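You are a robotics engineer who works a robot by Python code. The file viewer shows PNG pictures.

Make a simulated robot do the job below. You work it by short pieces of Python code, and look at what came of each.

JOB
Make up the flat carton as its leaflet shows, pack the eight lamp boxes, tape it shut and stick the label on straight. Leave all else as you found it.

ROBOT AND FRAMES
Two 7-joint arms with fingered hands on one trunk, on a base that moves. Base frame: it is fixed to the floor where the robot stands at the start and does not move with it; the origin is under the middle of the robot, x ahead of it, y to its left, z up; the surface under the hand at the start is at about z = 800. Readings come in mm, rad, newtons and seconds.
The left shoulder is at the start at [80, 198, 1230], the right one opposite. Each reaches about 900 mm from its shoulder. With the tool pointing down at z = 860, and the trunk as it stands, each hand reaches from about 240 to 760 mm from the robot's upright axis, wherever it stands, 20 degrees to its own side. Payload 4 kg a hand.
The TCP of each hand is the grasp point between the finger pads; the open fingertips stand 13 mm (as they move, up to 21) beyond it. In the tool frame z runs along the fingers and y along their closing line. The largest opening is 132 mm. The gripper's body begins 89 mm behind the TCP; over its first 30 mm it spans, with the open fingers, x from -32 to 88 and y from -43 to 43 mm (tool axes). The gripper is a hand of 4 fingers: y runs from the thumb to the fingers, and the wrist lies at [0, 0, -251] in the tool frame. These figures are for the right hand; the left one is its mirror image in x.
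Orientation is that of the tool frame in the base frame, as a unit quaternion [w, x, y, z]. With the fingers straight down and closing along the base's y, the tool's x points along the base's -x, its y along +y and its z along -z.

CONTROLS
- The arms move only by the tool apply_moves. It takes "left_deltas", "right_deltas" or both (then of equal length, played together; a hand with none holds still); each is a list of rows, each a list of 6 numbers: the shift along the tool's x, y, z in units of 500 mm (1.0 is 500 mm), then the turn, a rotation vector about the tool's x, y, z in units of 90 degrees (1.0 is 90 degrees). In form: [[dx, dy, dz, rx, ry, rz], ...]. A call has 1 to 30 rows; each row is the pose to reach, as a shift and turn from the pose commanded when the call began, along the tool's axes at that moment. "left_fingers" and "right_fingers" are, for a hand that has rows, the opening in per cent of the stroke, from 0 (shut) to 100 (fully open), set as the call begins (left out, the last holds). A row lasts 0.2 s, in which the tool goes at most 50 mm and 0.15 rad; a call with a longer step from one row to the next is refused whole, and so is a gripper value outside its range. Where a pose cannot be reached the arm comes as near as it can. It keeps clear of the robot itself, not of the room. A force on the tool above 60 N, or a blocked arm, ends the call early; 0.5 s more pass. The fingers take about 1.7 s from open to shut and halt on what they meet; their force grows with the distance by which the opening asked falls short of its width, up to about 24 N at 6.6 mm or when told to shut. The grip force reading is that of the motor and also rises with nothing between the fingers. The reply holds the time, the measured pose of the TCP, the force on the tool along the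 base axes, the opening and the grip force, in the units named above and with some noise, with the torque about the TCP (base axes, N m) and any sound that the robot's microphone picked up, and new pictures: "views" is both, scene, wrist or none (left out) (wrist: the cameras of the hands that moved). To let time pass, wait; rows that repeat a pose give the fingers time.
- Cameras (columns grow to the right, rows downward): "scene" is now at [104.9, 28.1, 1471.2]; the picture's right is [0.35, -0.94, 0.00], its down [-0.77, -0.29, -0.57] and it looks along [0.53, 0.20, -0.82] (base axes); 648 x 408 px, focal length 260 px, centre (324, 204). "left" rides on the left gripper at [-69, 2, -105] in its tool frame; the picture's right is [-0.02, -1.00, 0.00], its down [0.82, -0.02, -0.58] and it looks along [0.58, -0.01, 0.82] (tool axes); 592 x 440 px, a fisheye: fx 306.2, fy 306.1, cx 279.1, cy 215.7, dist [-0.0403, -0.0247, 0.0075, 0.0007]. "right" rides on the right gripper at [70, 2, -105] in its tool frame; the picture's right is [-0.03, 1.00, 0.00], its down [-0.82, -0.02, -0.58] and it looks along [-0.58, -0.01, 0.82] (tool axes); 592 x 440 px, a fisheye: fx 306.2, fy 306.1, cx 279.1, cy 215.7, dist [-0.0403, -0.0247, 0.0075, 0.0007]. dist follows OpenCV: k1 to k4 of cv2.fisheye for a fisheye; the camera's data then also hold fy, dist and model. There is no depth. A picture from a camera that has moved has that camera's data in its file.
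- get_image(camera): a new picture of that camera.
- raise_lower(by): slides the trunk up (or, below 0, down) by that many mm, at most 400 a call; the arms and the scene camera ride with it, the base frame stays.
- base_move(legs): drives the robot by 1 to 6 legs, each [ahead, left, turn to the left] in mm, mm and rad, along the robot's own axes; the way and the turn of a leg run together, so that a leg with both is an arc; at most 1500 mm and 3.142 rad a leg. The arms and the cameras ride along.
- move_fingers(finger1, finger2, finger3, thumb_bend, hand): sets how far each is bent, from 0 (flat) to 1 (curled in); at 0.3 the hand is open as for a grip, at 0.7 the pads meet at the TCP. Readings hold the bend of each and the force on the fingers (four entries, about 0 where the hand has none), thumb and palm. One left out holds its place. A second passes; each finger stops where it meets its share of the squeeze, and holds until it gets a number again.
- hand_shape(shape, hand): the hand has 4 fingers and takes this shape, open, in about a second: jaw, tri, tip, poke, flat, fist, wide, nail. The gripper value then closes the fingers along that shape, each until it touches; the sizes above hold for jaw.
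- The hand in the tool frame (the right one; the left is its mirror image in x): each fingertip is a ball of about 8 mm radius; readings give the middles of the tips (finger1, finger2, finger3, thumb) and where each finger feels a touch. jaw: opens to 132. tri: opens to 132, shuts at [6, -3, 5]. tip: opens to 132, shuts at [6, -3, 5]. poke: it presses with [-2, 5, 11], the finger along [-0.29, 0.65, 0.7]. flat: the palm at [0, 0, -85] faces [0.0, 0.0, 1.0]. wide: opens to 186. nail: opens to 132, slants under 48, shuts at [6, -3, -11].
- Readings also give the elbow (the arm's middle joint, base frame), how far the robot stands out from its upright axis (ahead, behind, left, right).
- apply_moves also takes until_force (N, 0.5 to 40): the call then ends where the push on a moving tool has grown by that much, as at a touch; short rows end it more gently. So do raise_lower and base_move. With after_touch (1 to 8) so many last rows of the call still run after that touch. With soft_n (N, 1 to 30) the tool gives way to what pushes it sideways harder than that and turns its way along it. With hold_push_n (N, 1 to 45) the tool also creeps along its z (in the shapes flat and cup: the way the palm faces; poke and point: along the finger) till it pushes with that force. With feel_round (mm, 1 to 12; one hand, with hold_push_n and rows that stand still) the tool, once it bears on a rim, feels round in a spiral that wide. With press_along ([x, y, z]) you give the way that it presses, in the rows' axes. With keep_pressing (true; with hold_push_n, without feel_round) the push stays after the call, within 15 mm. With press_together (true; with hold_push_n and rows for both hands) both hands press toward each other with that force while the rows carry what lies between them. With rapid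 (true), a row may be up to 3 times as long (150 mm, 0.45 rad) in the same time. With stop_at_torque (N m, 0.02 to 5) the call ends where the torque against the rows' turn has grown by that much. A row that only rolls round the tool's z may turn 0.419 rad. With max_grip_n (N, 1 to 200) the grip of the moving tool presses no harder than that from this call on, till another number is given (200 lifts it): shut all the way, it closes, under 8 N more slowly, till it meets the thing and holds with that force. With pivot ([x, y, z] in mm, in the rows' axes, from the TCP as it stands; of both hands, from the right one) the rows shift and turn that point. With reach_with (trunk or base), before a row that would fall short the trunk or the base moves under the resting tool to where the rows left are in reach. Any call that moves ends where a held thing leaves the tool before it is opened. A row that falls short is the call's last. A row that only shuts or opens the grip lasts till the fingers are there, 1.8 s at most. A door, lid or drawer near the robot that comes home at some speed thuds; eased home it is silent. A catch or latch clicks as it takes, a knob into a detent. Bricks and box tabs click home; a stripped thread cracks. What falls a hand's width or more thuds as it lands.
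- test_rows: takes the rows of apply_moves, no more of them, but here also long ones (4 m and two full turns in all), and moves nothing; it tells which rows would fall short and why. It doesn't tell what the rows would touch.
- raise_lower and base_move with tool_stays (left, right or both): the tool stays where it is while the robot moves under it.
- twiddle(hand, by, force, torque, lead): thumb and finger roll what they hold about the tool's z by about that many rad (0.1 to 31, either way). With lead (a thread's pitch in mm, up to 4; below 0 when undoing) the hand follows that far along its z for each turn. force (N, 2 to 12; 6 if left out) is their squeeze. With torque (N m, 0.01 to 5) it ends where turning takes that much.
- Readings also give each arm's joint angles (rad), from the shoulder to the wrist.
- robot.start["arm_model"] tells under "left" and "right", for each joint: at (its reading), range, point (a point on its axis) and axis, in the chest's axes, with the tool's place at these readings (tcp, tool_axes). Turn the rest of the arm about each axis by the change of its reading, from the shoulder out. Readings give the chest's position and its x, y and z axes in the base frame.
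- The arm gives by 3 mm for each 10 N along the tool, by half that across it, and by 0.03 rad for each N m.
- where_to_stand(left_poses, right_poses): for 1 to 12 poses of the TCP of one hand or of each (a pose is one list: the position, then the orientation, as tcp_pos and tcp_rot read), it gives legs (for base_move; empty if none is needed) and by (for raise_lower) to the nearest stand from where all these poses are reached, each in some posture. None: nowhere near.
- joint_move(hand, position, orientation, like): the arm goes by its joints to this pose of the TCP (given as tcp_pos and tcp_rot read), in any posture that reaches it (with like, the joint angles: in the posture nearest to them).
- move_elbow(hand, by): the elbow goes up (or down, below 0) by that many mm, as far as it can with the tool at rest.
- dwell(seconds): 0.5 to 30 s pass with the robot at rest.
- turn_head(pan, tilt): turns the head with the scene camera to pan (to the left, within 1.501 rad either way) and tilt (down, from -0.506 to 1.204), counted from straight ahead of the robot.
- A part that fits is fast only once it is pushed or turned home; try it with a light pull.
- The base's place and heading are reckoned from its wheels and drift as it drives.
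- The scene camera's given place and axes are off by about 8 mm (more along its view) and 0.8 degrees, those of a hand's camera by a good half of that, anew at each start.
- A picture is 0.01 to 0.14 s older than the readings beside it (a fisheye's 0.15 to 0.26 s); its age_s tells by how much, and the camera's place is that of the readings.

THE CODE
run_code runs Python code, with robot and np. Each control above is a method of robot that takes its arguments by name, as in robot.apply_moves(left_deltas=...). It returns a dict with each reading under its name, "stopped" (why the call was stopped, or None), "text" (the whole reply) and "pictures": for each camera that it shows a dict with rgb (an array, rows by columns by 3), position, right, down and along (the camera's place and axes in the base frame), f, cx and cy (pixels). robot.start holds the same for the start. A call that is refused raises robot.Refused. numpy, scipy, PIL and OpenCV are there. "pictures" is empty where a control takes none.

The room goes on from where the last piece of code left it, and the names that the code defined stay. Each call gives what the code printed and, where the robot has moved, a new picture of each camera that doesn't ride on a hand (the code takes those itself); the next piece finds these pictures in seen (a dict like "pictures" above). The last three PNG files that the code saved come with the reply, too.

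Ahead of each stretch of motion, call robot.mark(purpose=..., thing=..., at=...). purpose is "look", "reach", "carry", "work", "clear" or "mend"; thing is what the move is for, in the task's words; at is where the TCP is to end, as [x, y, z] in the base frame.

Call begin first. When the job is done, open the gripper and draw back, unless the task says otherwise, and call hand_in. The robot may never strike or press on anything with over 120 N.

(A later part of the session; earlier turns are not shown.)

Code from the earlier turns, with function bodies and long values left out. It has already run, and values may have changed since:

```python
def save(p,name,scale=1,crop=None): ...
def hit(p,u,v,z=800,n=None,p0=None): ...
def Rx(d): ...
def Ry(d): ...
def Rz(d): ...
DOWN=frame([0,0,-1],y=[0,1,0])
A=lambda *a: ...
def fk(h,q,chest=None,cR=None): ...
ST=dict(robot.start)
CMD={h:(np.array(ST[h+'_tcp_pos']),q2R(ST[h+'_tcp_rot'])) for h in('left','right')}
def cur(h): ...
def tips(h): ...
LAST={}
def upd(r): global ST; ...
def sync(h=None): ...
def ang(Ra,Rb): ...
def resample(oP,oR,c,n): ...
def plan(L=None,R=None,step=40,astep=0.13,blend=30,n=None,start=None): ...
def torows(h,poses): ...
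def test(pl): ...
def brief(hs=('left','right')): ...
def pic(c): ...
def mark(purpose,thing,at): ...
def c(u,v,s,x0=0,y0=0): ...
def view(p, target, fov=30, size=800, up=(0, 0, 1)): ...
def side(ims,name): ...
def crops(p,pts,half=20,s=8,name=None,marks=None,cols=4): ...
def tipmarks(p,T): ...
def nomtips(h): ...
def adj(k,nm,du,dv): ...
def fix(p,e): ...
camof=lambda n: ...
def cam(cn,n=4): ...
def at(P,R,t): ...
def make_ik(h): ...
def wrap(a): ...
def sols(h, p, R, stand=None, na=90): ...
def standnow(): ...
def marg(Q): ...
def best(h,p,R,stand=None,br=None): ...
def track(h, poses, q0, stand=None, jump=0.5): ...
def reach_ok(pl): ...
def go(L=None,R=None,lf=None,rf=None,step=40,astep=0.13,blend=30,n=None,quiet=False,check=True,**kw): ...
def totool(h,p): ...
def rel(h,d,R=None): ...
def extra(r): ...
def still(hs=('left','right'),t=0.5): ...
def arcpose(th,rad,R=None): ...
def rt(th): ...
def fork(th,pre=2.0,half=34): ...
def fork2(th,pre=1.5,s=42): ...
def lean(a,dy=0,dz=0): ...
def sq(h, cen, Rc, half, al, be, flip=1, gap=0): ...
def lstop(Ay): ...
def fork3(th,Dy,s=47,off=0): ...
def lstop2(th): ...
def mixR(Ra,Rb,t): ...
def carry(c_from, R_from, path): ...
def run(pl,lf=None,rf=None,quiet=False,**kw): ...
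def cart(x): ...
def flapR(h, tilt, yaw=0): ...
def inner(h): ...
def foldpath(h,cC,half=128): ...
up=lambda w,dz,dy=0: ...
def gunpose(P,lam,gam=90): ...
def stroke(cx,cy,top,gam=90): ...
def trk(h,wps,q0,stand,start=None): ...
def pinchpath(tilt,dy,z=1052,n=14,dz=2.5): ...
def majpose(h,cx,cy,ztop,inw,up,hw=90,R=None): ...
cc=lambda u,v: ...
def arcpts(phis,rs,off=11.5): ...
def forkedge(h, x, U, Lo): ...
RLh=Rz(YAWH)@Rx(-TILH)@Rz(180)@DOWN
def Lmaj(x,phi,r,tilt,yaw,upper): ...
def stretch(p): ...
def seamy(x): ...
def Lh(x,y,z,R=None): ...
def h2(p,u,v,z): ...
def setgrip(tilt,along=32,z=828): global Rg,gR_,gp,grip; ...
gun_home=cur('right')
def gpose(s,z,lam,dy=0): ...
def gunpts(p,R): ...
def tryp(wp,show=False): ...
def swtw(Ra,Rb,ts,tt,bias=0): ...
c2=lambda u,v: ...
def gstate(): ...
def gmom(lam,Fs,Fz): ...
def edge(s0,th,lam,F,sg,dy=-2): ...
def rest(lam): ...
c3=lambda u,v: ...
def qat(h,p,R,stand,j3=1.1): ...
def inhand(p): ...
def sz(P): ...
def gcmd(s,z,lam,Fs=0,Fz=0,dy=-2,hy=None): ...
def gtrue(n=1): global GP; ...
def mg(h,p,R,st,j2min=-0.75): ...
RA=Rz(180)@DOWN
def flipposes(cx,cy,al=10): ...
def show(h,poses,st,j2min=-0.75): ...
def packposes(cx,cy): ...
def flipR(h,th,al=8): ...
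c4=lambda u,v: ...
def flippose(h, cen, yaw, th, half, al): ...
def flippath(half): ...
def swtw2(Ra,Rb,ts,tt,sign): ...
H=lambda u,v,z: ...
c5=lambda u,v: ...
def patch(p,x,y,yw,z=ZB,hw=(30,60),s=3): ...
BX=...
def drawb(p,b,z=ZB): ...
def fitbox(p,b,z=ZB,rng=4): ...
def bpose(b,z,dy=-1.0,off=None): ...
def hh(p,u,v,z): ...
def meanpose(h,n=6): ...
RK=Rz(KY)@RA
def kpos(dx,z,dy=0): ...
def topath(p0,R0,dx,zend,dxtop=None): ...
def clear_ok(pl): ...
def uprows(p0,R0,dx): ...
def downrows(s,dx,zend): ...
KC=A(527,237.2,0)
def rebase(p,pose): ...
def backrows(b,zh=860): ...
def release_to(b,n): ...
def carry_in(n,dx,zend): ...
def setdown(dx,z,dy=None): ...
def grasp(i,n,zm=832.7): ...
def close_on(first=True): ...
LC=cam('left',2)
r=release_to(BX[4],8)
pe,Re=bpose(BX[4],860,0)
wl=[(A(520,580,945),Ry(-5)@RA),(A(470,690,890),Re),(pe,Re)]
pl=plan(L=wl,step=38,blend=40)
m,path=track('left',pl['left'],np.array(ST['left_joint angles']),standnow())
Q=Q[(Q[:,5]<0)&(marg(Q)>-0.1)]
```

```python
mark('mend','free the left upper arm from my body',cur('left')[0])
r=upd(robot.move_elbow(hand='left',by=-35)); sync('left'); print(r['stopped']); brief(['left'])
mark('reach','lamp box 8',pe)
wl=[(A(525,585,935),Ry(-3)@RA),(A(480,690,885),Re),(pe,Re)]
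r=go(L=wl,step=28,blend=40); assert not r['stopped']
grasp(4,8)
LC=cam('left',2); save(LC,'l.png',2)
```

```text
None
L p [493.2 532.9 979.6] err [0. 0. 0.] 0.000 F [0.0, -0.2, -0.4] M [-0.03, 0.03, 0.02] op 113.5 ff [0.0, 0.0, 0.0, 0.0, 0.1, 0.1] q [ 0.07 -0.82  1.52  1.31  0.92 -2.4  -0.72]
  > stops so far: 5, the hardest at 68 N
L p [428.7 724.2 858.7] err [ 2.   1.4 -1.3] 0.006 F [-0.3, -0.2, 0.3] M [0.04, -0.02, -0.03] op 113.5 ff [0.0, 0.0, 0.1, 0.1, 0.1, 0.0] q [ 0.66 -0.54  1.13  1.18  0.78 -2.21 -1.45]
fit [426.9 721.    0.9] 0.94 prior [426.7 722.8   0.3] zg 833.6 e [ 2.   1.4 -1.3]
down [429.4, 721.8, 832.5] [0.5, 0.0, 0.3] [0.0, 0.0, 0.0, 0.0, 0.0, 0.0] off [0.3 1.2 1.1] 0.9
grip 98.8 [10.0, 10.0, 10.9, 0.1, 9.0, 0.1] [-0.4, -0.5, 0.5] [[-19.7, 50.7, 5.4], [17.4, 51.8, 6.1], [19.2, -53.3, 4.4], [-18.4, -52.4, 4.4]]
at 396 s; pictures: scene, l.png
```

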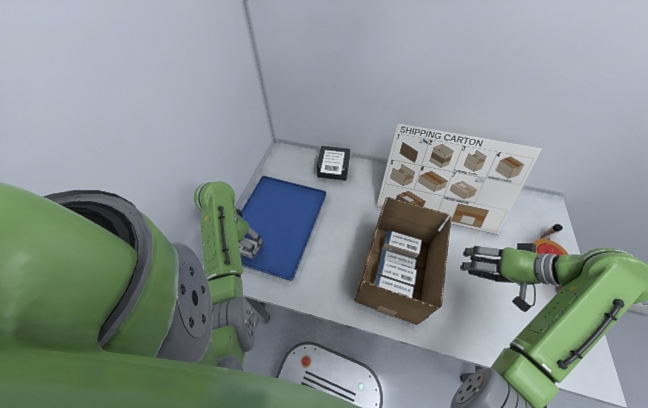

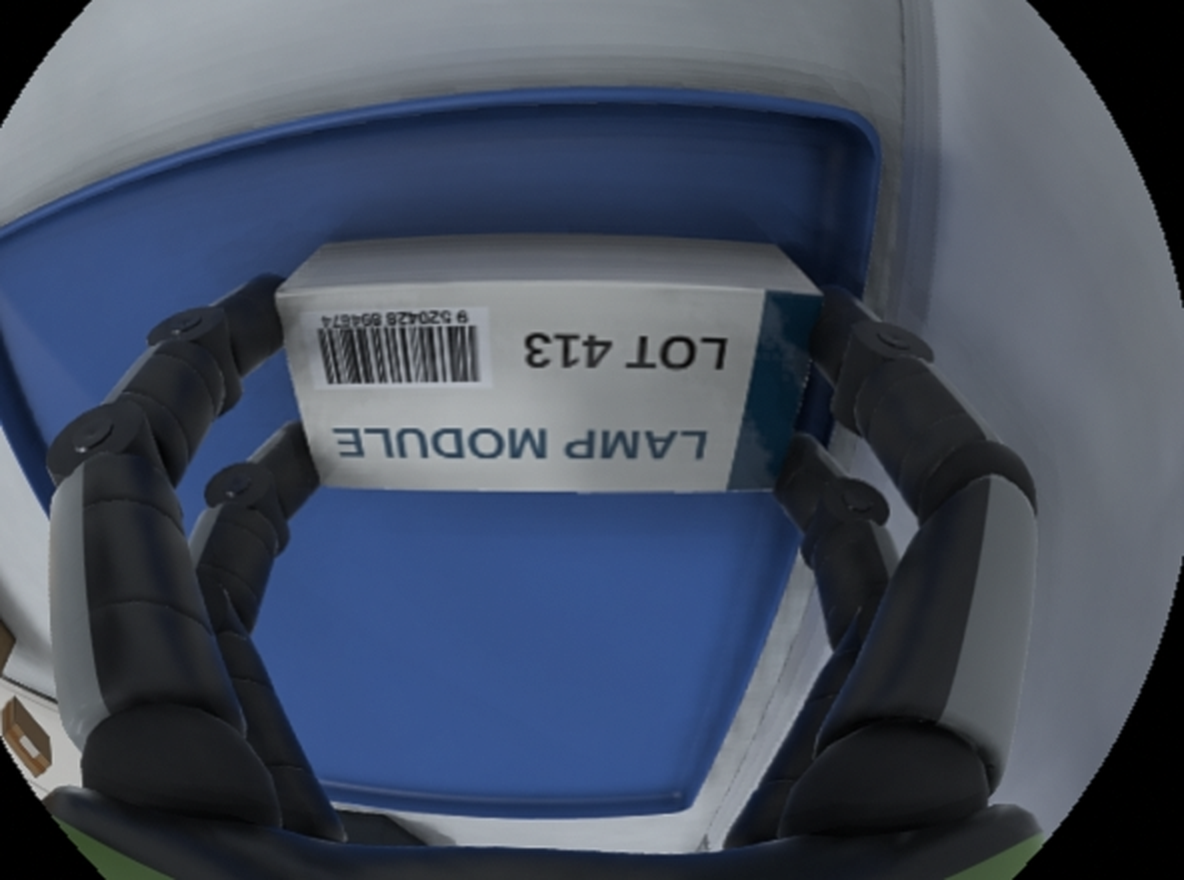

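```python
p0,R0=CMD['left']; T=Ry(-12)@RK; s=(p0+A(0,0,12),R0)
rows=[s]+plan(L=[(p0+A(10,0,45),R0),(A(560,590,950),Ry(-6)@RK),(A(600,KC[1]+185,1042),T),(kpos(40,1042,10),T)],start={'left':s},step=40,blend=40)['left']
rows+=[(kpos(35,1030),Ry(-10)@RK),(kpos(32,1014),Ry(-9)@RK)]; rows+=downrows(rows[-1],24,880)
print(len(rows),reach_ok({'left':rows}))
mark('carry','lamp box 8 into the carton',kpos(24,866)); r=run({'left':rows}); assert not r['stopped']
LC=cam('left',2); save(LC,'l0.png',2)
setdown(24,865,-2)
LC=cam('left',2); save(LC,'l.png',2)
```

```text
22 True
  > left_touch: [[-19.5, 51.0, 5.1], [18.2, 51.0, 5.8], [18.2, -53.1, 4.5], [-17.6, -53.0, 3.9]]
  > stops so far: 5, the hardest at 68 N
L p [551.2 240.3 879.9] err [ 0.2  2.9 -0.1] 0.001 F [-0.3, 0.2, -1.0] M [0.0, 0.01, -0.01] op 98.5 ff [10.0, 10.0, 10.9, 0.0, 9.1, 0.0] q [-0.61  0.02  1.13  0.49  0.66 -2.01 -0.29]
set [552.4, 237.5, 867.2] [0.1, -0.5, 2.2] [0.01, 0.0, 0.01] None
at 402 s; pictures: scene, l0.png, l.png
```

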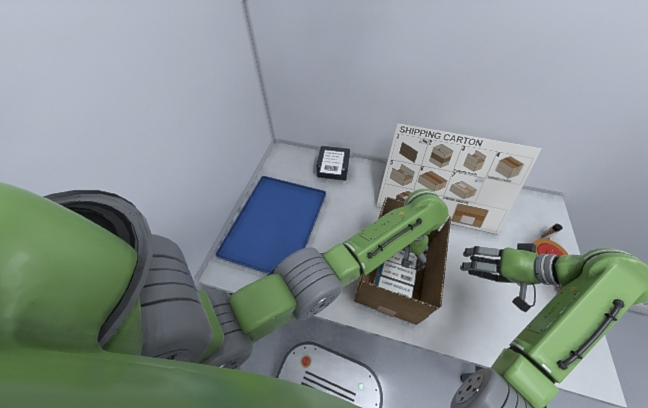

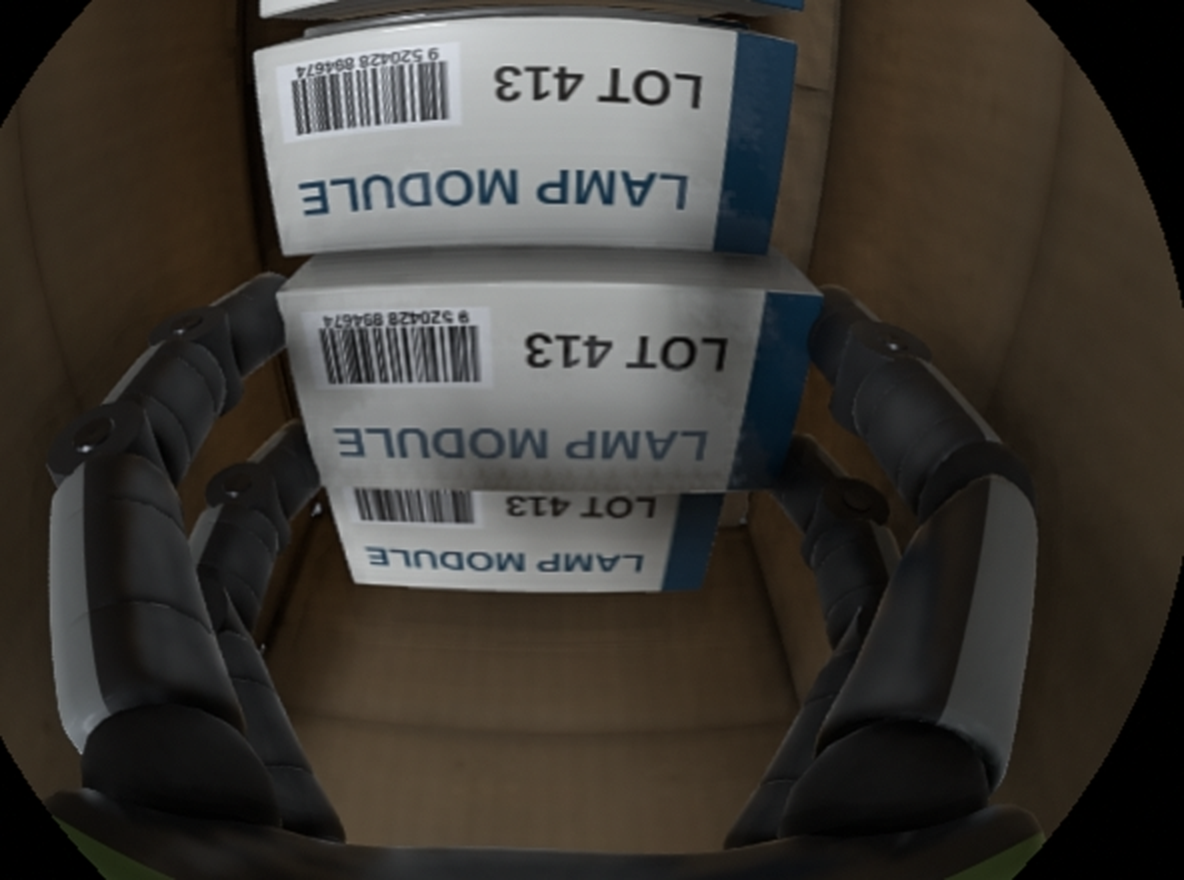

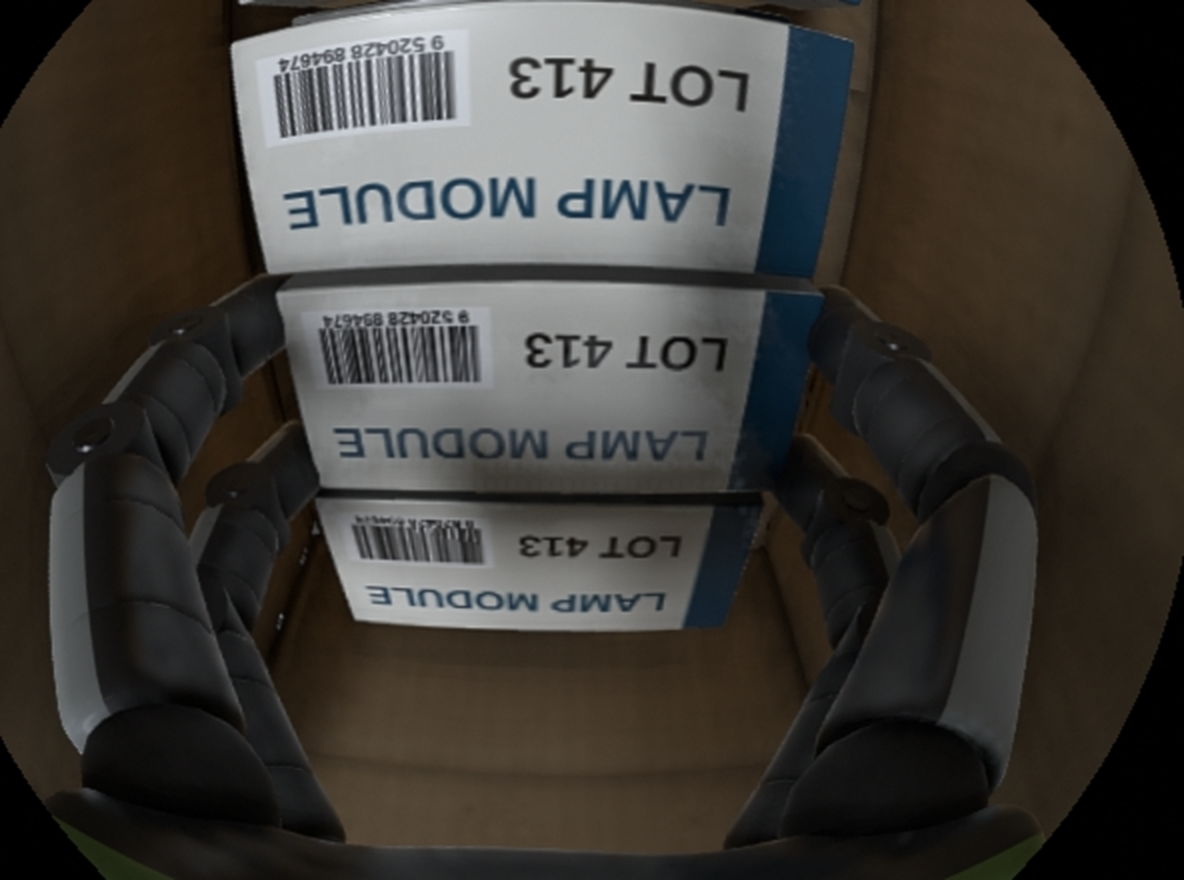

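```python
KX,KYc=526,235; HZ=898.5
RS=Rz(-90)@RA   # left hand, fingers down, closing along x, camera outboard
print(RS@A(-1,0,0))
def tipsof(op): 
    y=8+0.66*op; return np.array([[18,y,5],[-18,y,5],[-18,-y,5],[18,-y,5]],float)
def Lshort(phi,gap=0):
    f=np.radians(phi); r_=72-8*phi/90
    t=A(KX-130+r_*np.sin(f)-(10.5+gap)*np.cos(f),KYc+91,HZ+r_*np.cos(f)+(10.5+gap)*np.sin(f))
    return (t+A(66,0,5),RS)
RF=DOWN
def Rshort(phi,gap=0):
    f=np.radians(phi); r_=70-16*phi/90
    t=A(KX+130-r_*np.sin(f)+(10.5+gap)*np.cos(f),KYc-33,HZ+r_*np.cos(f)+(10.5+gap)*np.sin(f))
    return (t+A(18,0,5),RF)
def longp(h,R,x,phi,r_,op,gap=0):
    sg=1 if h=='left' else -1; f=np.radians(phi)
    Hh=A(x,KYc+sg*91,902); e=A(0,-sg*np.sin(f),np.cos(f)); n_=A(0,sg*np.cos(f),np.sin(f))
    T=tipsof(op)@R.T; dn=T@n_; w_=np.exp(-(dn-dn.min())/4); cc_=(T*w_[:,None]).sum(0)/w_.sum()
    return (Hh+e*(r_-cc_@e)+n_*(10.5+gap-dn.min())-A(T[:,0].mean(),0,0),R)
RRl=Rx(40)@DOWN
setL=[Lshort(0,12),Lshort(45),Lshort(90),(Lshort(90)[0]+A(0,0,95),RS)]+[longp('left',RLh,KX-62,f,68,4) for f in(0,45,85)]
setR=[(Rshort(0,12)[0]+A(0,0,35),RF),Rshort(0,12),Rshort(45),Rshort(90),(Rshort(90)[0]+A(0,0,100),RF)]+[longp('right',RRl,KX+30,f,68,10) for f in(0,45,90)]
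for st in[(60,210,0,1400),(60,210,0,1360),(30,210,0,1370),(10,220,0,1350)]:
    print(st,'gun',mg('right',*gun_home,st)[0].__round__(2)); show('left',setL,st,-0.95); show('right',setR,st,-0.8)
```

```text
[-0.  1.  0.]
(60, 210, 0, 1400) gun 0.26
[440. 326. 976.] [ 0. -1.  0.] 0.23 [-0.26 -0.72  1.32  1.33  0.97 -2.49 -1.9 ]
[503. 326. 959.] [ 0. -1.  0.] 0.39 [-0.22 -0.47  1.27  1.05  0.88 -2.36 -2.04]
[526. 326. 914.] [ 0. -1.  0.] 0.62 [-0.21 -0.28  0.99  1.08  0.8  -2.24 -2.13]
[ 526.  326. 1009.] [ 0. -1.  0.] 0.23 [-0.21 -0.4   1.42  0.9   0.97 -2.49 -1.96]
[462. 356. 968.] [0.8 0.6 0. ] 0.47 [ 0.31 -0.4   0.3   2.09  1.38 -2.14 -0.34]
[462. 298. 961.] [0.8 0.6 0. ] 0.39 [ 0.07 -0.56  0.5   1.98  1.16 -1.88 -0.34]
[462. 258. 930.] [0.8 0.6 0. ] 0.51 [-0.1  -0.44  0.26  2.04  1.01 -1.69 -0.32]
[ 696.  202. 1008.] [-1.  0.  0.] 0.62 [-0.33  0.8   0.24  0.75  0.8  -2.24 -0.44]
[696. 202. 974.] [-1.  0.  0.] 0.51 [-0.33  0.76  0.34  0.55  0.68 -2.03 -0.57]
[638. 202. 955.] [-1.  0.  0.] 0.62 [-0.36  0.45  0.47  0.87  0.8  -2.24 -0.41]
[620. 202. 914.] [-1.  0.  0.] 0.73 [-0.37  0.39  0.42  0.91  0.74 -2.13 -0.46]
[ 620.  202. 1014.] [-1.  0.  0.] 0.51 [-0.37  0.27  0.95  0.64  0.88 -2.36 -0.32]
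[556. 119. 965.] [-1.  0.  0.] 0.6 [ 0.13 -0.2   1.02  0.9   1.49 -2.21 -0.79]
[556. 177. 959.] [-1.  0.  0.] 0.69 [-0.01 -0.11  0.76  1.14  1.45 -2.15 -0.68]
[556. 220. 926.] [-1.  0.  0.] 0.76 [-0.11 -0.04  0.59  1.17  1.34 -1.97 -0.74]
(60, 210, 0, 1360) gun 0.56
[440. 326. 976.] [ 0. -1.  0.] 0.17 [-0.26 -0.78  1.48  1.29  1.1  -2.64 -1.78]
[503. 326. 959.] [ 0. -1.  0.] 0.24 [-0.22 -0.5   1.42  1.01  0.97 -2.49 -1.95]
[526. 326. 914.] [ 0. -1.  0.] 0.5 [-0.21 -0.33  1.16  1.03  0.88 -2.36 -2.06]
[ 526.  326. 1009.] [ 0. -1.  0.] 0.11 [-0.21 -0.4   1.54  0.84  1.1  -2.64 -1.84]
[462. 356. 968.] [0.8 0.6 0. ] 0.42 [ 0.31 -0.39  0.37  2.15  1.51 -2.32 -0.15]
[462. 298. 961.] [0.8 0.6 0. ] 0.4 [ 0.07 -0.55  0.55  2.05  1.24 -2.04 -0.18]
[462. 258. 930.] [0.8 0.6 0. ] 0.44 [-0.1  -0.43  0.3   2.12  1.07 -1.85 -0.18]
[ 696.  202. 1008.] [-1.  0.  0.] 0.51 [-0.33  0.77  0.4   0.68  0.88 -2.36 -0.36]
[696. 202. 974.] [-1.  0.  0.] 0.62 [-0.33  0.78  0.3   0.7   0.8  -2.24 -0.44]
[638. 202. 955.] [-1.  0.  0.] 0.55 [-0.36  0.36  0.84  0.59  0.8  -2.24 -0.41]
[620. 202. 914.] [-1.  0.  0.] 0.62 [-0.37  0.32  0.64  0.82  0.8  -2.24 -0.39]
[ 620.  202. 1014.] [-1.  0.  0.] 0.38 [-0.37  0.28  1.05  0.59  0.97 -2.49 -0.22]
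[556. 119. 965.] [-1.  0.  0.] 0.48 [ 0.13 -0.17  0.99  1.04  1.63 -2.38 -0.58]
[556. 177. 959.] [-1.  0.  0.] 0.63 [-0.01 -0.17  0.95  1.08  1.51 -2.23 -0.58]
[556. 220. 926.] [-1.  0.  0.] 0.73 [-0.11 -0.    0.55  1.31  1.44 -2.13 -0.57]
(30, 210, 0, 1370) gun -9
[440. 326. 976.] [ 0. -1.  0.] 0.22 [-0.24 -0.6   1.37  1.22  1.1  -2.64 -1.8 ]
[503. 326. 959.] [ 0. -1.  0.] 0.38 [-0.2  -0.32  1.25  0.99  0.97 -2.49 -1.96]
[526. 326. 914.] [ 0. -1.  0.] 0.51 [-0.19 -0.22  1.15  0.86  0.8  -2.24 -2.15]
[ 526.  326. 1009.] [ 0. -1.  0.] 0.22 [-0.19 -0.21  1.36  0.85  1.1  -2.64 -1.85]
[462. 356. 968.] [0.8 0.6 0. ] 0.53 [ 0.28 -0.42  0.55  1.93  1.41 -2.2  -0.24]
[462. 298. 961.] [0.8 0.6 0. ] 0.55 [ 0.07 -0.39  0.44  2.01  1.24 -2.04 -0.18]
[462. 258. 930.] [0.8 0.6 0. ] 0.46 [-0.09 -0.49  0.55  1.86  1.04 -1.77 -0.26]
[ 696.  202. 1008.] [-1.  0.  0.] 0.5 [-0.31  1.    0.18  0.54  0.74 -2.13 -0.52]
[696. 202. 974.] [-1.  0.  0.] 0.4 [-0.31  1.08 -0.05  0.62  0.68 -2.03 -0.58]
[638. 202. 955.] [-1.  0.  0.] 0.62 [-0.34  0.59  0.44  0.76  0.8  -2.24 -0.43]
[620. 202. 914.] [-1.  0.  0.] 0.73 [-0.35  0.5   0.46  0.76  0.74 -2.13 -0.48]
[ 620.  202. 1014.] [-1.  0.  0.] 0.48 [-0.35  0.44  0.9   0.52  0.88 -2.36 -0.34]
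[556. 119. 965.] [-1.  0.  0.] 0.58 [ 0.12 -0.05  0.95  0.89  1.55 -2.28 -0.69]
[556. 177. 959.] [-1.  0.  0.] 0.71 [-0.01 -0.06  0.92  0.92  1.45 -2.15 -0.68]
[556. 220. 926.] [-1.  0.  0.] 0.8 [-0.1   0.1   0.52  1.16  1.39 -2.06 -0.66]
(10, 220, 0, 1350) gun -9
[440. 326. 976.] [ 0. -1.  0.] 0.18 [-0.26 -0.54  1.48  1.06  1.1  -2.64 -1.79]
[503. 326. 959.] [ 0. -1.  0.] 0.34 [-0.22 -0.24  1.31  0.85  0.97 -2.49 -1.95]
[526. 326. 914.] [ 0. -1.  0.] 0.51 [-0.21 -0.08  1.03  0.91  0.88 -2.36 -2.06]
[ 526.  326. 1009.] [ 0. -1.  0.] 0.22 [-0.21 -0.1   1.38  0.71  1.1  -2.64 -1.84]
[462. 356. 968.] [0.8 0.6 0. ] 0.6 [ 0.23 -0.35  0.57  1.91  1.43 -2.24 -0.14]
[462. 298. 961.] [0.8 0.6 0. ] 0.59 [ 0.03 -0.32  0.47  1.98  1.26 -2.1  -0.08]
[462. 258. 930.] [0.8 0.6 0. ] 0.53 [-0.12 -0.42  0.57  1.83  1.06 -1.84 -0.17]
[ 696.  202. 1008.] [-1.  0.  0.] 0.36 [-0.29  1.19  0.06  0.4   0.68 -2.03 -0.61]
[696. 202. 974.] [-1.  0.  0.] 0.29 [-0.29  1.3  -0.1   0.32  0.58 -1.84 -0.7 ]
[638. 202. 955.] [-1.  0.  0.] 0.62 [-0.32  0.68  0.41  0.69  0.8  -2.24 -0.45]
[620. 202. 914.] [-1.  0.  0.] 0.64 [-0.33  0.57  0.47  0.68  0.74 -2.13 -0.51]
[ 620.  202. 1014.] [-1.  0.  0.] 0.41 [-0.33  0.54  0.87  0.45  0.88 -2.36 -0.37]
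[556. 119. 965.] [-1.  0.  0.] 0.56 [ 0.14  0.02  1.01  0.76  1.56 -2.3  -0.69]
[556. 177. 959.] [-1.  0.  0.] 0.67 [ 0.01  0.01  0.99  0.79  1.47 -2.17 -0.68]
[556. 220. 926.] [-1.  0.  0.] 0.78 [-0.08  0.12  0.65  1.02  1.41 -2.08 -0.67]
at 402 s; pictures: none, as the robot has not moved
```

```python
p0,R0=CMD['left']; s=(p0+A(0,0,25),R0)
a=plan(L=[(kpos(26,925),RK),(kpos(35,985),Ry(-7)@RK),(kpos(40,1022),Ry(-10)@RK)],start={'left':s},step=42,blend=20)['left']
b_=plan(L=[(A(560,270,1026),Ry(-10)@Rz(-15)@RK),(A(525,420,1022),Ry(-5)@RS)],start={'left':a[-1]},step=40,astep=0.14,blend=20)['left']
rows=[(p0,R0),(p0,R0),(p0+A(0,0,8),R0),s]+a+b_
print(len(rows),reach_ok({'left':rows}),track('left',rows,np.array(ST['left_joint angles']),standnow())[0],standnow())
mark('clear','lamp box 8',rows[-1][0]); r=run({'left':rows},lf=88)
assert not r.get('short')
S=cam('scene',4); save(S,'s0.png',7,(345,185,465,335)); PACK=S
mark('reach','short top flaps',Lshort(0,12)[0])
dz=1395-standnow()[3]
r=upd(robot.raise_lower(by=float(round(dz)),tool_stays='both')); print(r['stopped'],r['chest position'])
r=upd(robot.base_move(legs=[[-27,-108,0]])); print(r['stopped'],r['robot x, y, heading'],r['chest position']); sync(); brief()
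S=cam('scene',5); save(S,'s.png',7,(300,170,430,325))
```

```text
20 True 0.12 (78.5, 316.8, -0.000799999829333399, 1351.4)
  > stops so far: 5, the hardest at 68 N
L p [ 527.2  418.9 1021.3] err [ 2.2 -1.1 -0.7] 0.005 F [-0.3, 0.0, 0.1] M [0.01, 0.0, 0.01] op 116.5 ff [0.1, 0.0, 0.0, 0.1, 0.1, 0.0] q [-0.27 -0.55  1.58  1.05  1.09 -2.66 -1.77]
None [77.8, 316.8, 1358.6]
None [50.6, 209.0, -0.003] [51.3, 206.0, 1358.3]
L p [ 500.4  306.3 1019.2] err [0. 0. 0.] 0.000 F [-0.2, -0.2, 0.4] M [0.01, 0.02, -0.01] op 116.5 ff [0.0, 0.0, 0.0, 0.0, 0.0, 0.0] q [-0.27 -0.53  1.54  1.07  1.07 -2.64 -1.78]
R p [512.6 -33.5 970.2] err [0. 0. 0.] 0.000 F [-0.2, 0.1, 0.3] M [-0.01, -0.01, 0.01] op 13.1 ff [0.0, 0.0, 0.0, 0.0, 0.0, 0.1] q [ 0.51 -0.4   1.18  1.12  1.66 -2.48 -0.97]
at 411 s; pictures: scene, s0.png, s.png
```

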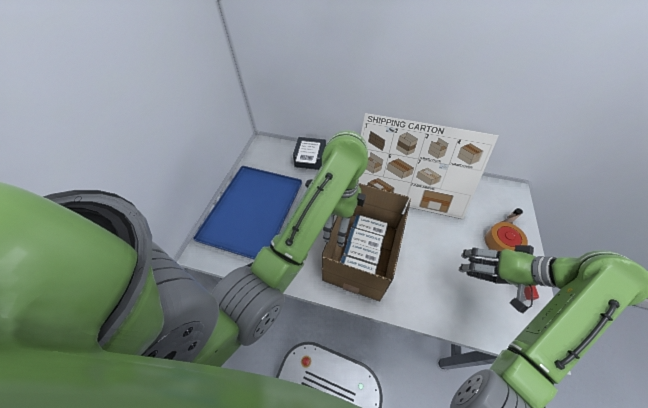

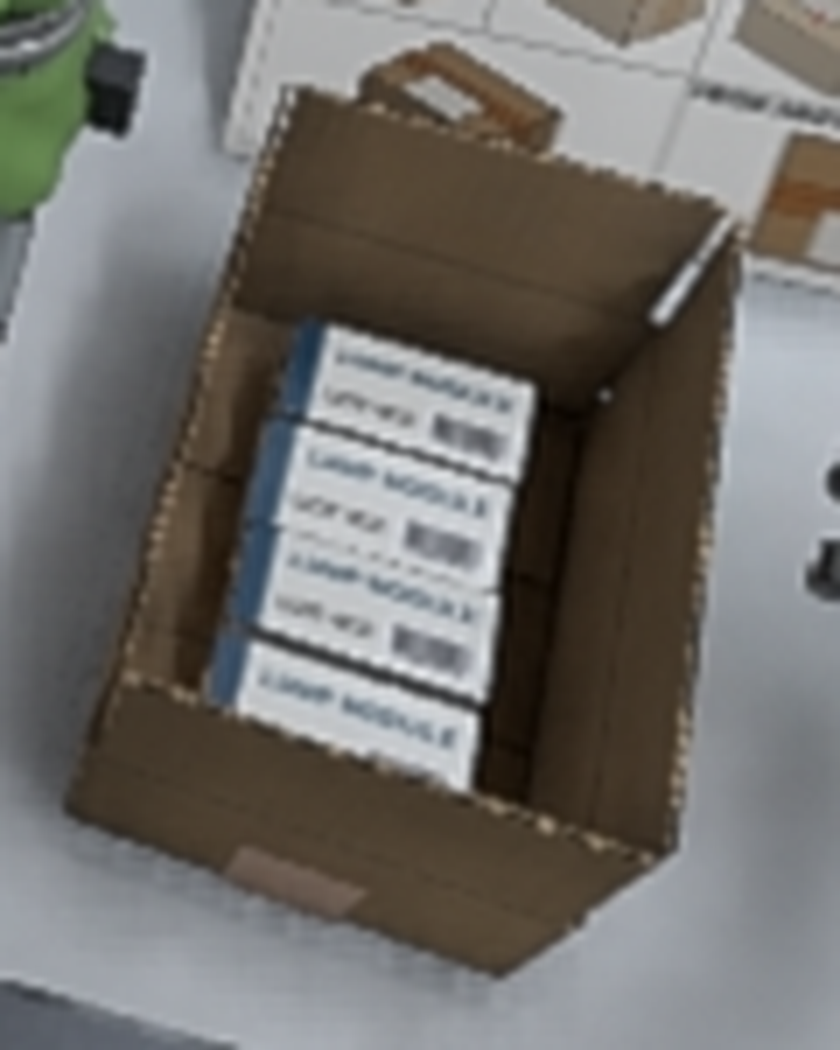

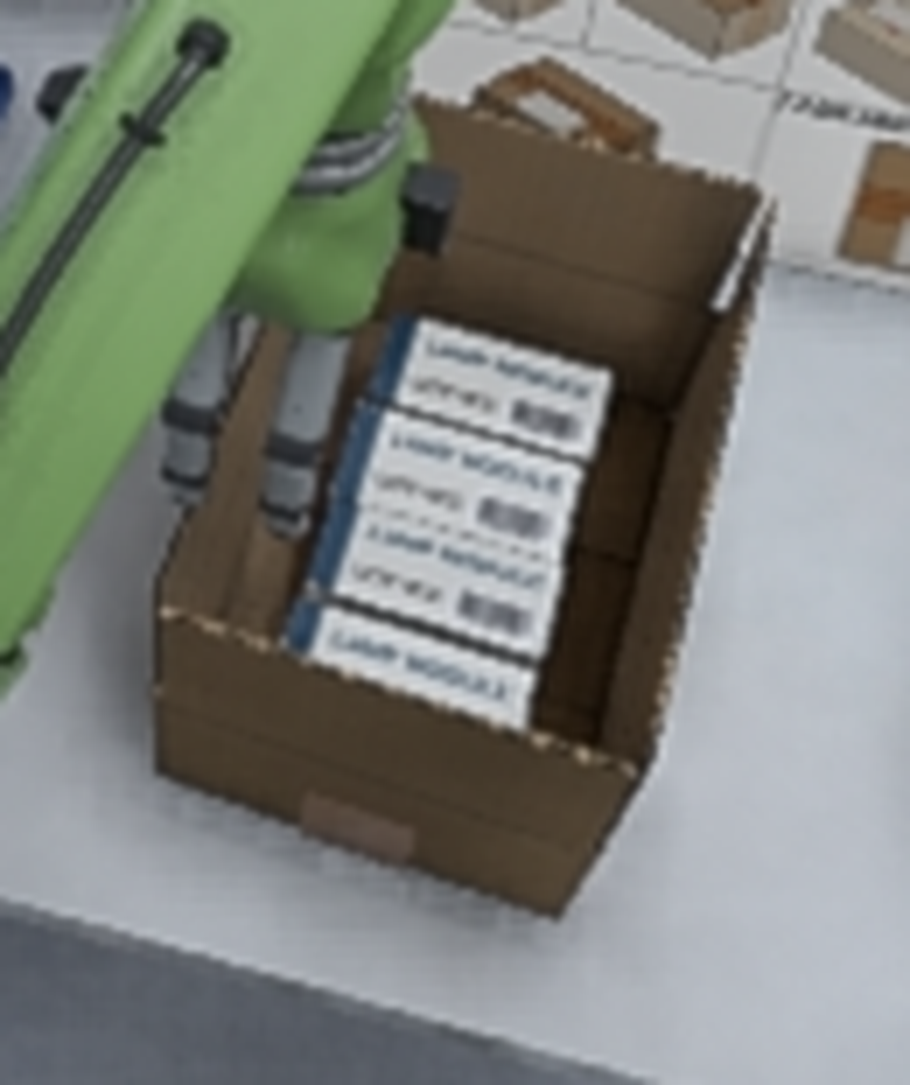

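```python
c6=lambda u,v: c(u,v,7,300,170)
for nm,uv,z in [('top FR long',(775,205),991),('top FR short',(757,188),989),('top NL',(160,585),991),('top NL short',(165,610),989),('top NR long',(655,755),991),('top NR short',(637,770),989),('far mid',(590,143),989),('bot NL',(157,770),800.5),('bot NR',(560,917),800.5),('crease FR',(718,308),899),('right mid',(715,480),991)]:
    print(nm,hit(S,*c6(*uv),z=z).round(1))
print('crease near',hit(S,*c6(380,770),n=A(1,0,0),p0=A(395,0,0)).round(1),'crease far',hit(S,*c6(570,265),n=A(1,0,0),p0=A(655,0,0)).round(1))
Lp=cam('left',2); save(Lp,'l.png',2); print(ST['trunk travel left (down, up)'])
```

```text
top FR long [651.5 146.3 991. ]
top FR short [659.4 154.7 989. ]
top NL [401.5 326.8 991. ]
top NL short [393.9 321.9 989. ]
top NR long [402.2 144.6 991. ]
top NR short [395.7 149.1 989. ]
far mid [658.4 226.2 989. ]
bot NL [396.7 327.6 800.5]
bot NR [397.5 142.9 800.5]
crease FR [659.  148.9 899. ]
right mid [514.9 145.4 991. ]
crease near [395.  232.7 903.9] crease far [655.  218.6 904. ]
[-769.0, 71.0]
at 411 s; pictures: l.png
```

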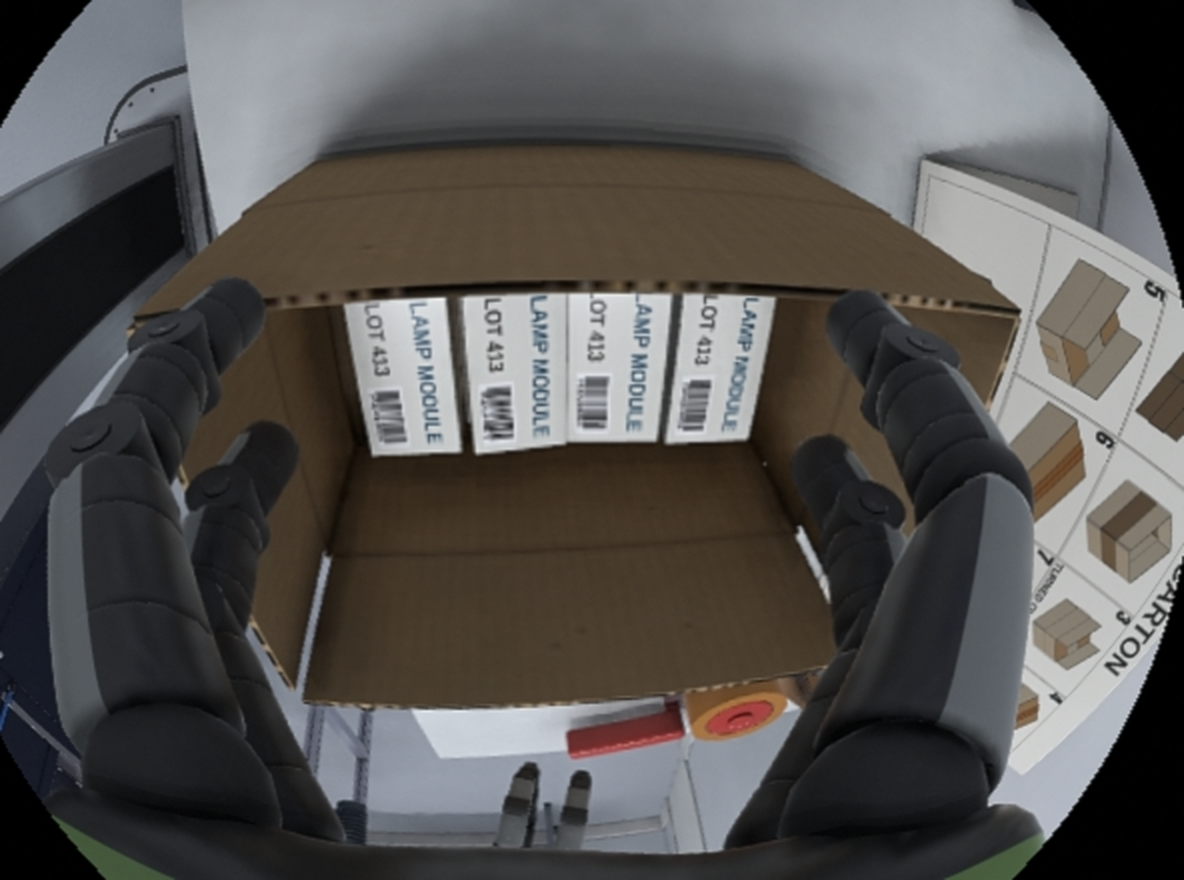

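```python
yR=A(0,146.5,0); ny=A(0,1,0)
for nm,uv in[('crease',(560,548)),('crease n',(332,556)),('crease f',(796,530)),('top',(520,705)),('top n',(303,700))]: print(nm,hit(Lp,uv[0]/2-.25,uv[1]/2-.25,n=ny,p0=yR).round(1))
for z in(991,995): print(z,[hh(Lp,*uv,z).round(1) for uv in[(560,285),(133,322),(1020,310),(293,685)]])
print('left crease',hit(Lp,560/2,186/2,n=ny,p0=A(0,327.5,0)).round(1))
```

```text
crease [517.7 146.5 908.5]
crease n [400.1 146.5 910.8]
crease f [648.3 146.5 908.6]
top [493.4 146.5 998.1]
top n [400.2 146.5 997.6]
991 [array([506.6, 318.4, 991. ]), array([393.3, 317.6, 991. ]), array([656.5, 319.6, 991. ]), array([394.8, 147.9, 991. ])]
995 [array([506.2, 320. , 995. ]), array([396.4, 319.2, 995. ]), array([651.5, 321.2, 995. ]), array([397.9, 154.8, 995. ])]
left crease [512.4 327.5 925.7]
at 411 s; pictures: none, as the robot has not moved
```

```python
HZ=900.5; KX=526.5; LY=320.5
def Lshort(phi,gap=0):
    f=np.radians(phi); r_=72-8*phi/90
    t=A(KX-1.5-130+r_*np.sin(f)-(10.5+gap)*np.cos(f),LY+0.006*r_*np.sin(f),HZ+r_*np.cos(f)+(10.5+gap)*np.sin(f))
    return (t+A(66,0,5),RS)
z0=CMD['left'][0][2]; pl0=CMD['left']; pr0=CMD['right']; zc=ST['chest position'][2]
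r=upd(robot.raise_lower(by=35)); print(r['chest position'],r['left_tcp_pos'],r['right_tcp_pos'])
dz=(r['left_tcp_pos'][2]-pl0[0][2]+r['right_tcp_pos'][2]-pr0[0][2])/2
CMD['left']=(pl0[0]+A(0,0,dz),pl0[1]); CMD['right']=(pr0[0]+A(0,0,dz),pr0[1])
pl_=Lshort(0,10); pr_=Rshort(0,12)
wl=[(pl_[0]+A(4,0,45),RS),(pl_[0]+A(0,0,33),RS)]
wr=[(A(640,80,1025),mixR(pr0[1],RF,0.6)),(pr_[0]+A(0,0,38),RF)]
r=go(L=wl,R=wr,step=35,blend=30)
Lp=cam('left',2); save(Lp,'l.png',2); Rp=cam('right',2); save(Rp,'r.png',2)
```

```text
[52.2, 209.6, 1391.5] [501.3, 309.9, 1055.2] [512.4, -31.4, 1005.8]
  > stops so far: 5, the hardest at 68 N
L p [ 440.4  324.9 1010.1] err [-0.1  4.4 -0.4] 0.002 F [-0.1, -1.2, -0.6] M [-0.01, 0.01, 0.02] op 116.5 ff [0.0, 0.1, 0.1, 0.1, 0.1, 0.1] q [-0.26 -0.78  1.52  1.23  1.07 -2.61 -1.81]
R p [ 698.8  206.9 1015.4] err [1.8 4.9 1.9] 0.006 F [-0.6, -0.1, -0.2] M [-0.02, 0.04, 0.01] op 13.1 ff [0.0, 0.1, 0.1, 0.0, 0.1, 0.1] q [-0.33  0.78  0.51  0.41  0.72 -2.11 -0.52]
at 415 s; pictures: scene, l.png, r.png
```

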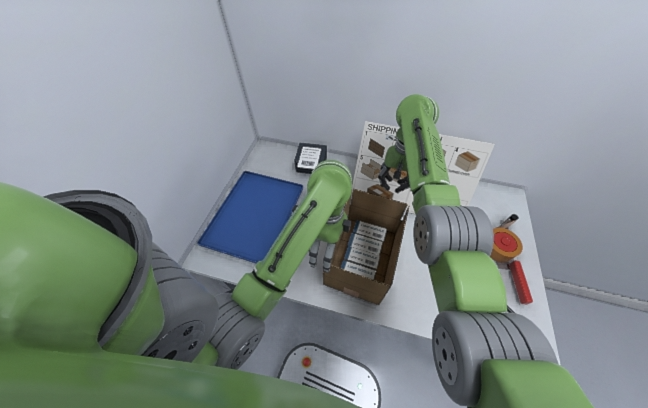

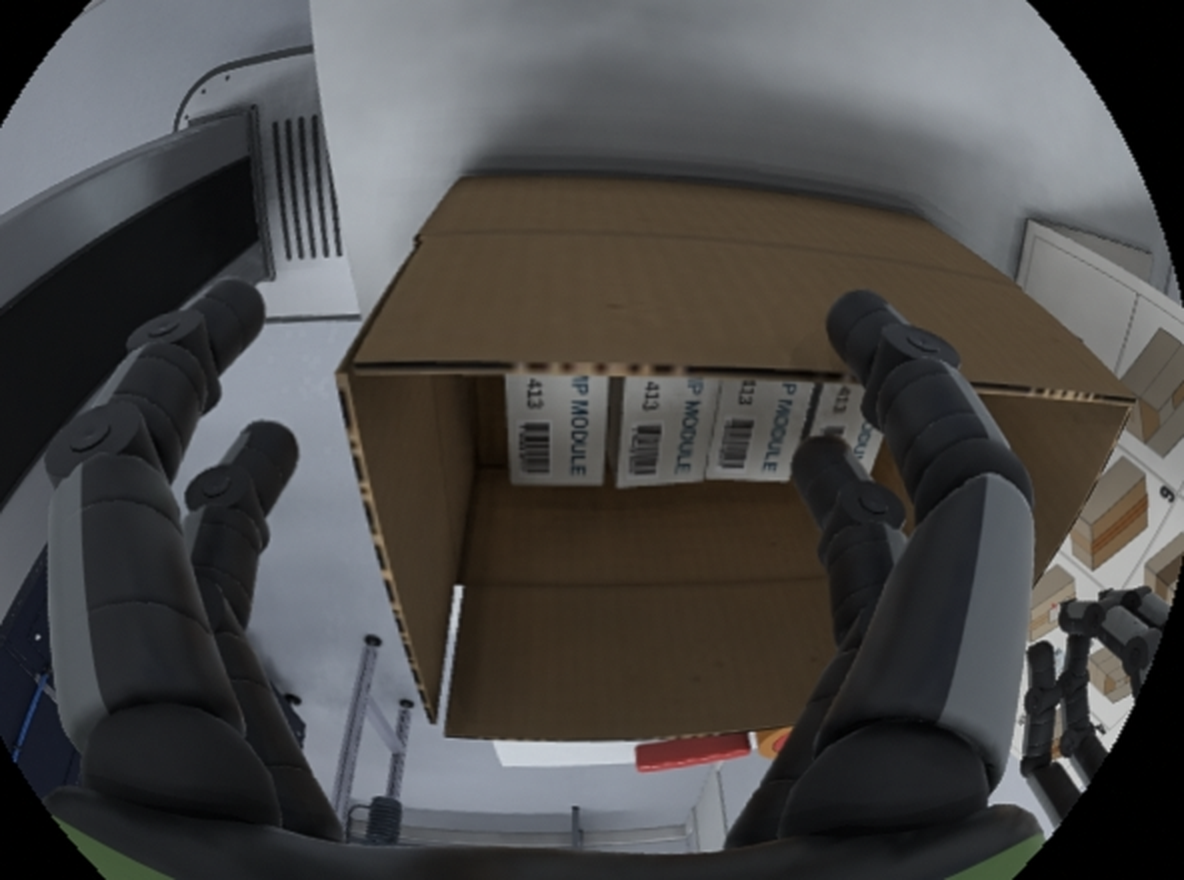

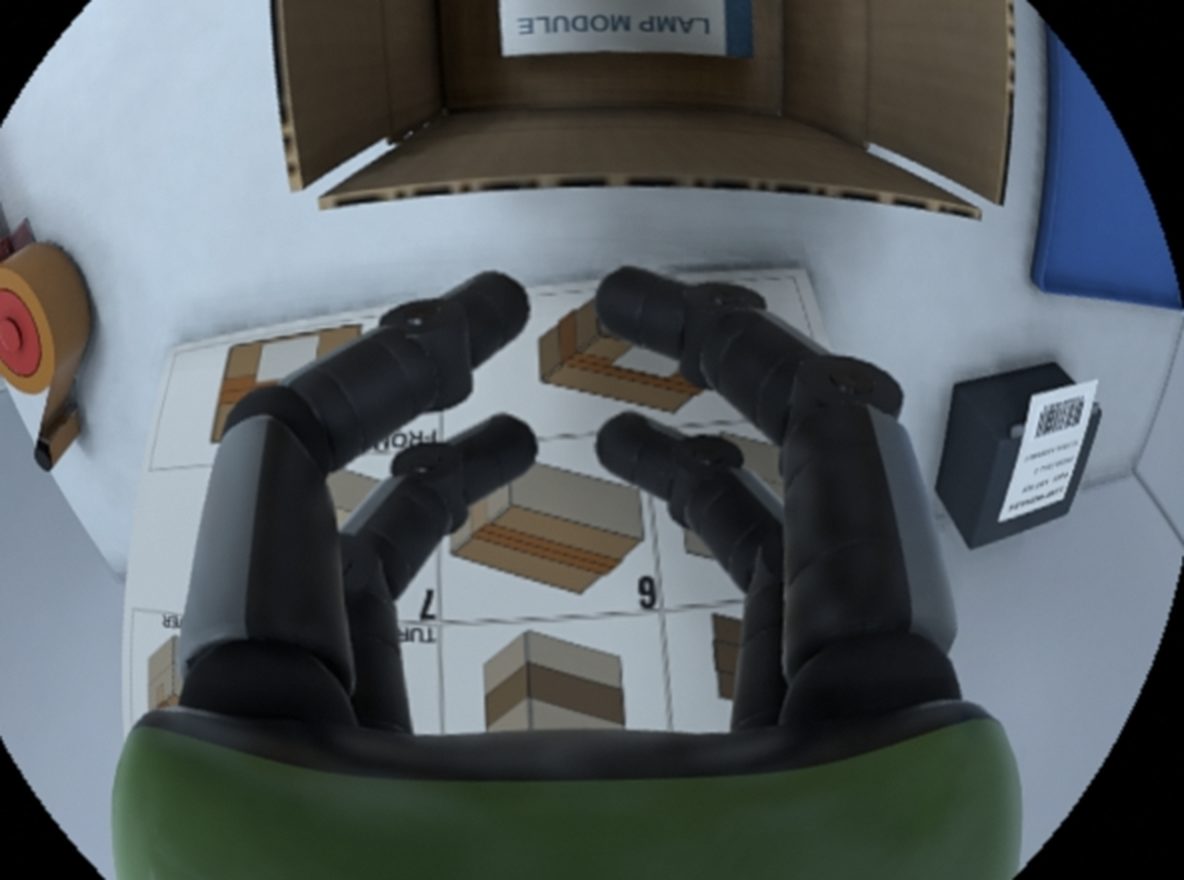

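```python
RD1=cam('right',8); TCR=totool('right',RD1)
def rebaseR(p,pose):
    P,R=pose; q=dict(p); q['position']=P+R@TCR['position']
    for k in('right','down','along'): q[k]=R@TCR[k]
    return q
l=rebase(Lp,CMD['left']); rr=rebaseR(RD1,CMD['right'])
print('L: long flap',[hh(l,*uv,994).round(1) for uv in[(400,365),(560,368),(800,378),(1130,402)]],'near flap',[hh(l,*uv,992).round(1) for uv in[(343,380),(432,718)]])
print('R: far flap',[hh(rr,*uv,992).round(1) for uv in[(322,203),(600,181),(980,213)]],'long',[hh(rr,*uv,994).round(1) for uv in[(275,10),(297,188),(1010,10),(1002,203)]])
v=view(RD1,A(850,560,860),fov=26,size=700); v2=view(RD1,A(800,60,830),fov=70,size=700); side([stretch(v)['rgb'],v2['rgb']],'v.png')
```

```text
L: long flap [array([407.9, 316.4, 994. ]), array([444. , 316.1, 994. ]), array([500.7, 315.9, 994. ]), array([650.4, 317.7, 994. ])] near flap [array([392.5, 311.1, 992. ]), array([393.7, 144.9, 992. ])]
R: far flap [array([655.8, 145. , 992. ]), array([655.8, 209.2, 992. ]), array([654.5, 312.9, 992. ])] long [array([605.3, 139.1, 994. ]), array([650.7, 140.1, 994. ]), array([591.8, 318.3, 994. ]), array([649.8, 319.3, 994. ])]
at 415 s; pictures: v.png
```

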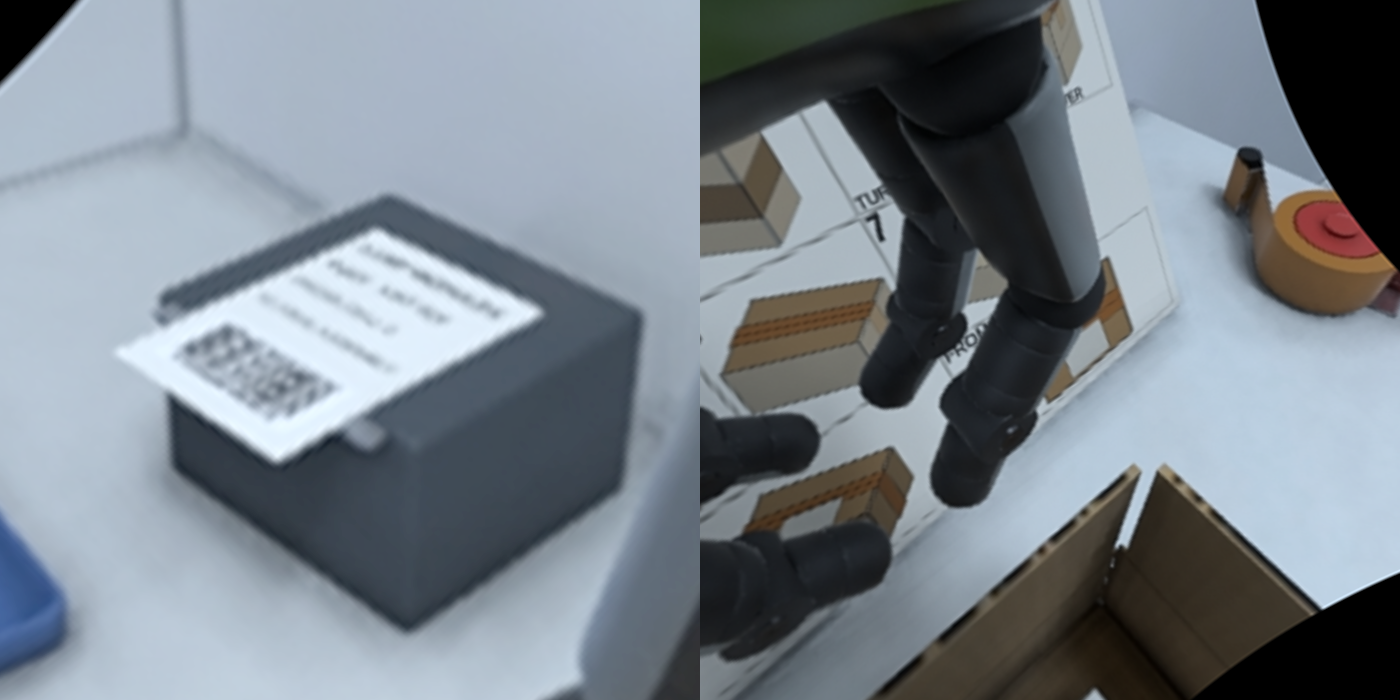

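```python
LY=318.5; KYc=230; KX=525.5
sched=[(0,0,6),(0,0,0),(15,13,0),(30,24,0),(45,28,0),(60,32,0),(75,36,0),(88,42,0),(90,55,0),(90,70,0),(90,82,0)]
wl=[Lshort(0,10)]+[Lshort(pl_,g) for pr_,pl_,g in sched]; wr=[Rshort(0,12)]+[Rshort(pr_,g) for pr_,pl_,g in sched]
def dens(W,s,n):
    out=[]
    for (p,R),k in zip(W,n):
        for t in np.arange(1,k+1)/k: out.append((s[0]+(p-s[0])*t,mixR(s[1],R,t)))
        s=(p,R)
    return out
n=[3,1,1]+[2]*9
pl={'left':dens(wl,CMD['left'],n),'right':dens(wr,CMD['right'],n)}; print(len(pl['left']),reach_ok(pl))
mark('work','fold the two short top flaps',wl[-1][0])
r=run(pl)
Lp=cam('left',2); save(Lp,'l.png',2); Rp=cam('right',2); save(Rp,'r.png',2); print(tips('left').round(1),tips('right').round(1))
```

```text
23 True
  > left_touch: [-, [18.0, 66.3, 11.3], -, -]
  > right_touch: [[23.2, 14.0, 15.8], -, -, [23.2, -15.9, 14.8]]
  > stops so far: 5, the hardest at 68 N
L p [524.  323.  926.8] err [1.4 4.1 1.9] 0.011 F [-2.0, 1.2, 3.0] M [-0.05, 0.26, -0.1] op 115.8 ff [0.1, 3.6, 0.0, 0.0, 0.1, 0.0] q [-0.21 -0.29  1.09  1.02  0.84 -2.3  -2.09]
R p [618.5 198.6 917. ] err [-1.   1.6  1. ] 0.004 F [0.3, -0.5, 3.7] M [-0.01, 0.12, -0.03] op 12.0 ff [1.0, 0.1, 0.0, 0.0, 2.3, 0.0] q [-0.37  0.32  0.71  0.64  0.68 -2.05 -0.52]
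[[458.5 341.4 922.4]
 [458.3 305.7 922.6]
 [589.7 303.9 921.7]
 [590.3 340.5 920.4]] [[600.9 213.  912. ]
 [636.6 213.7 912. ]
 [636.3 183.8 912.2]
 [600.1 184.1 910.7]]
at 420 s; pictures: scene, l.png, r.png
```

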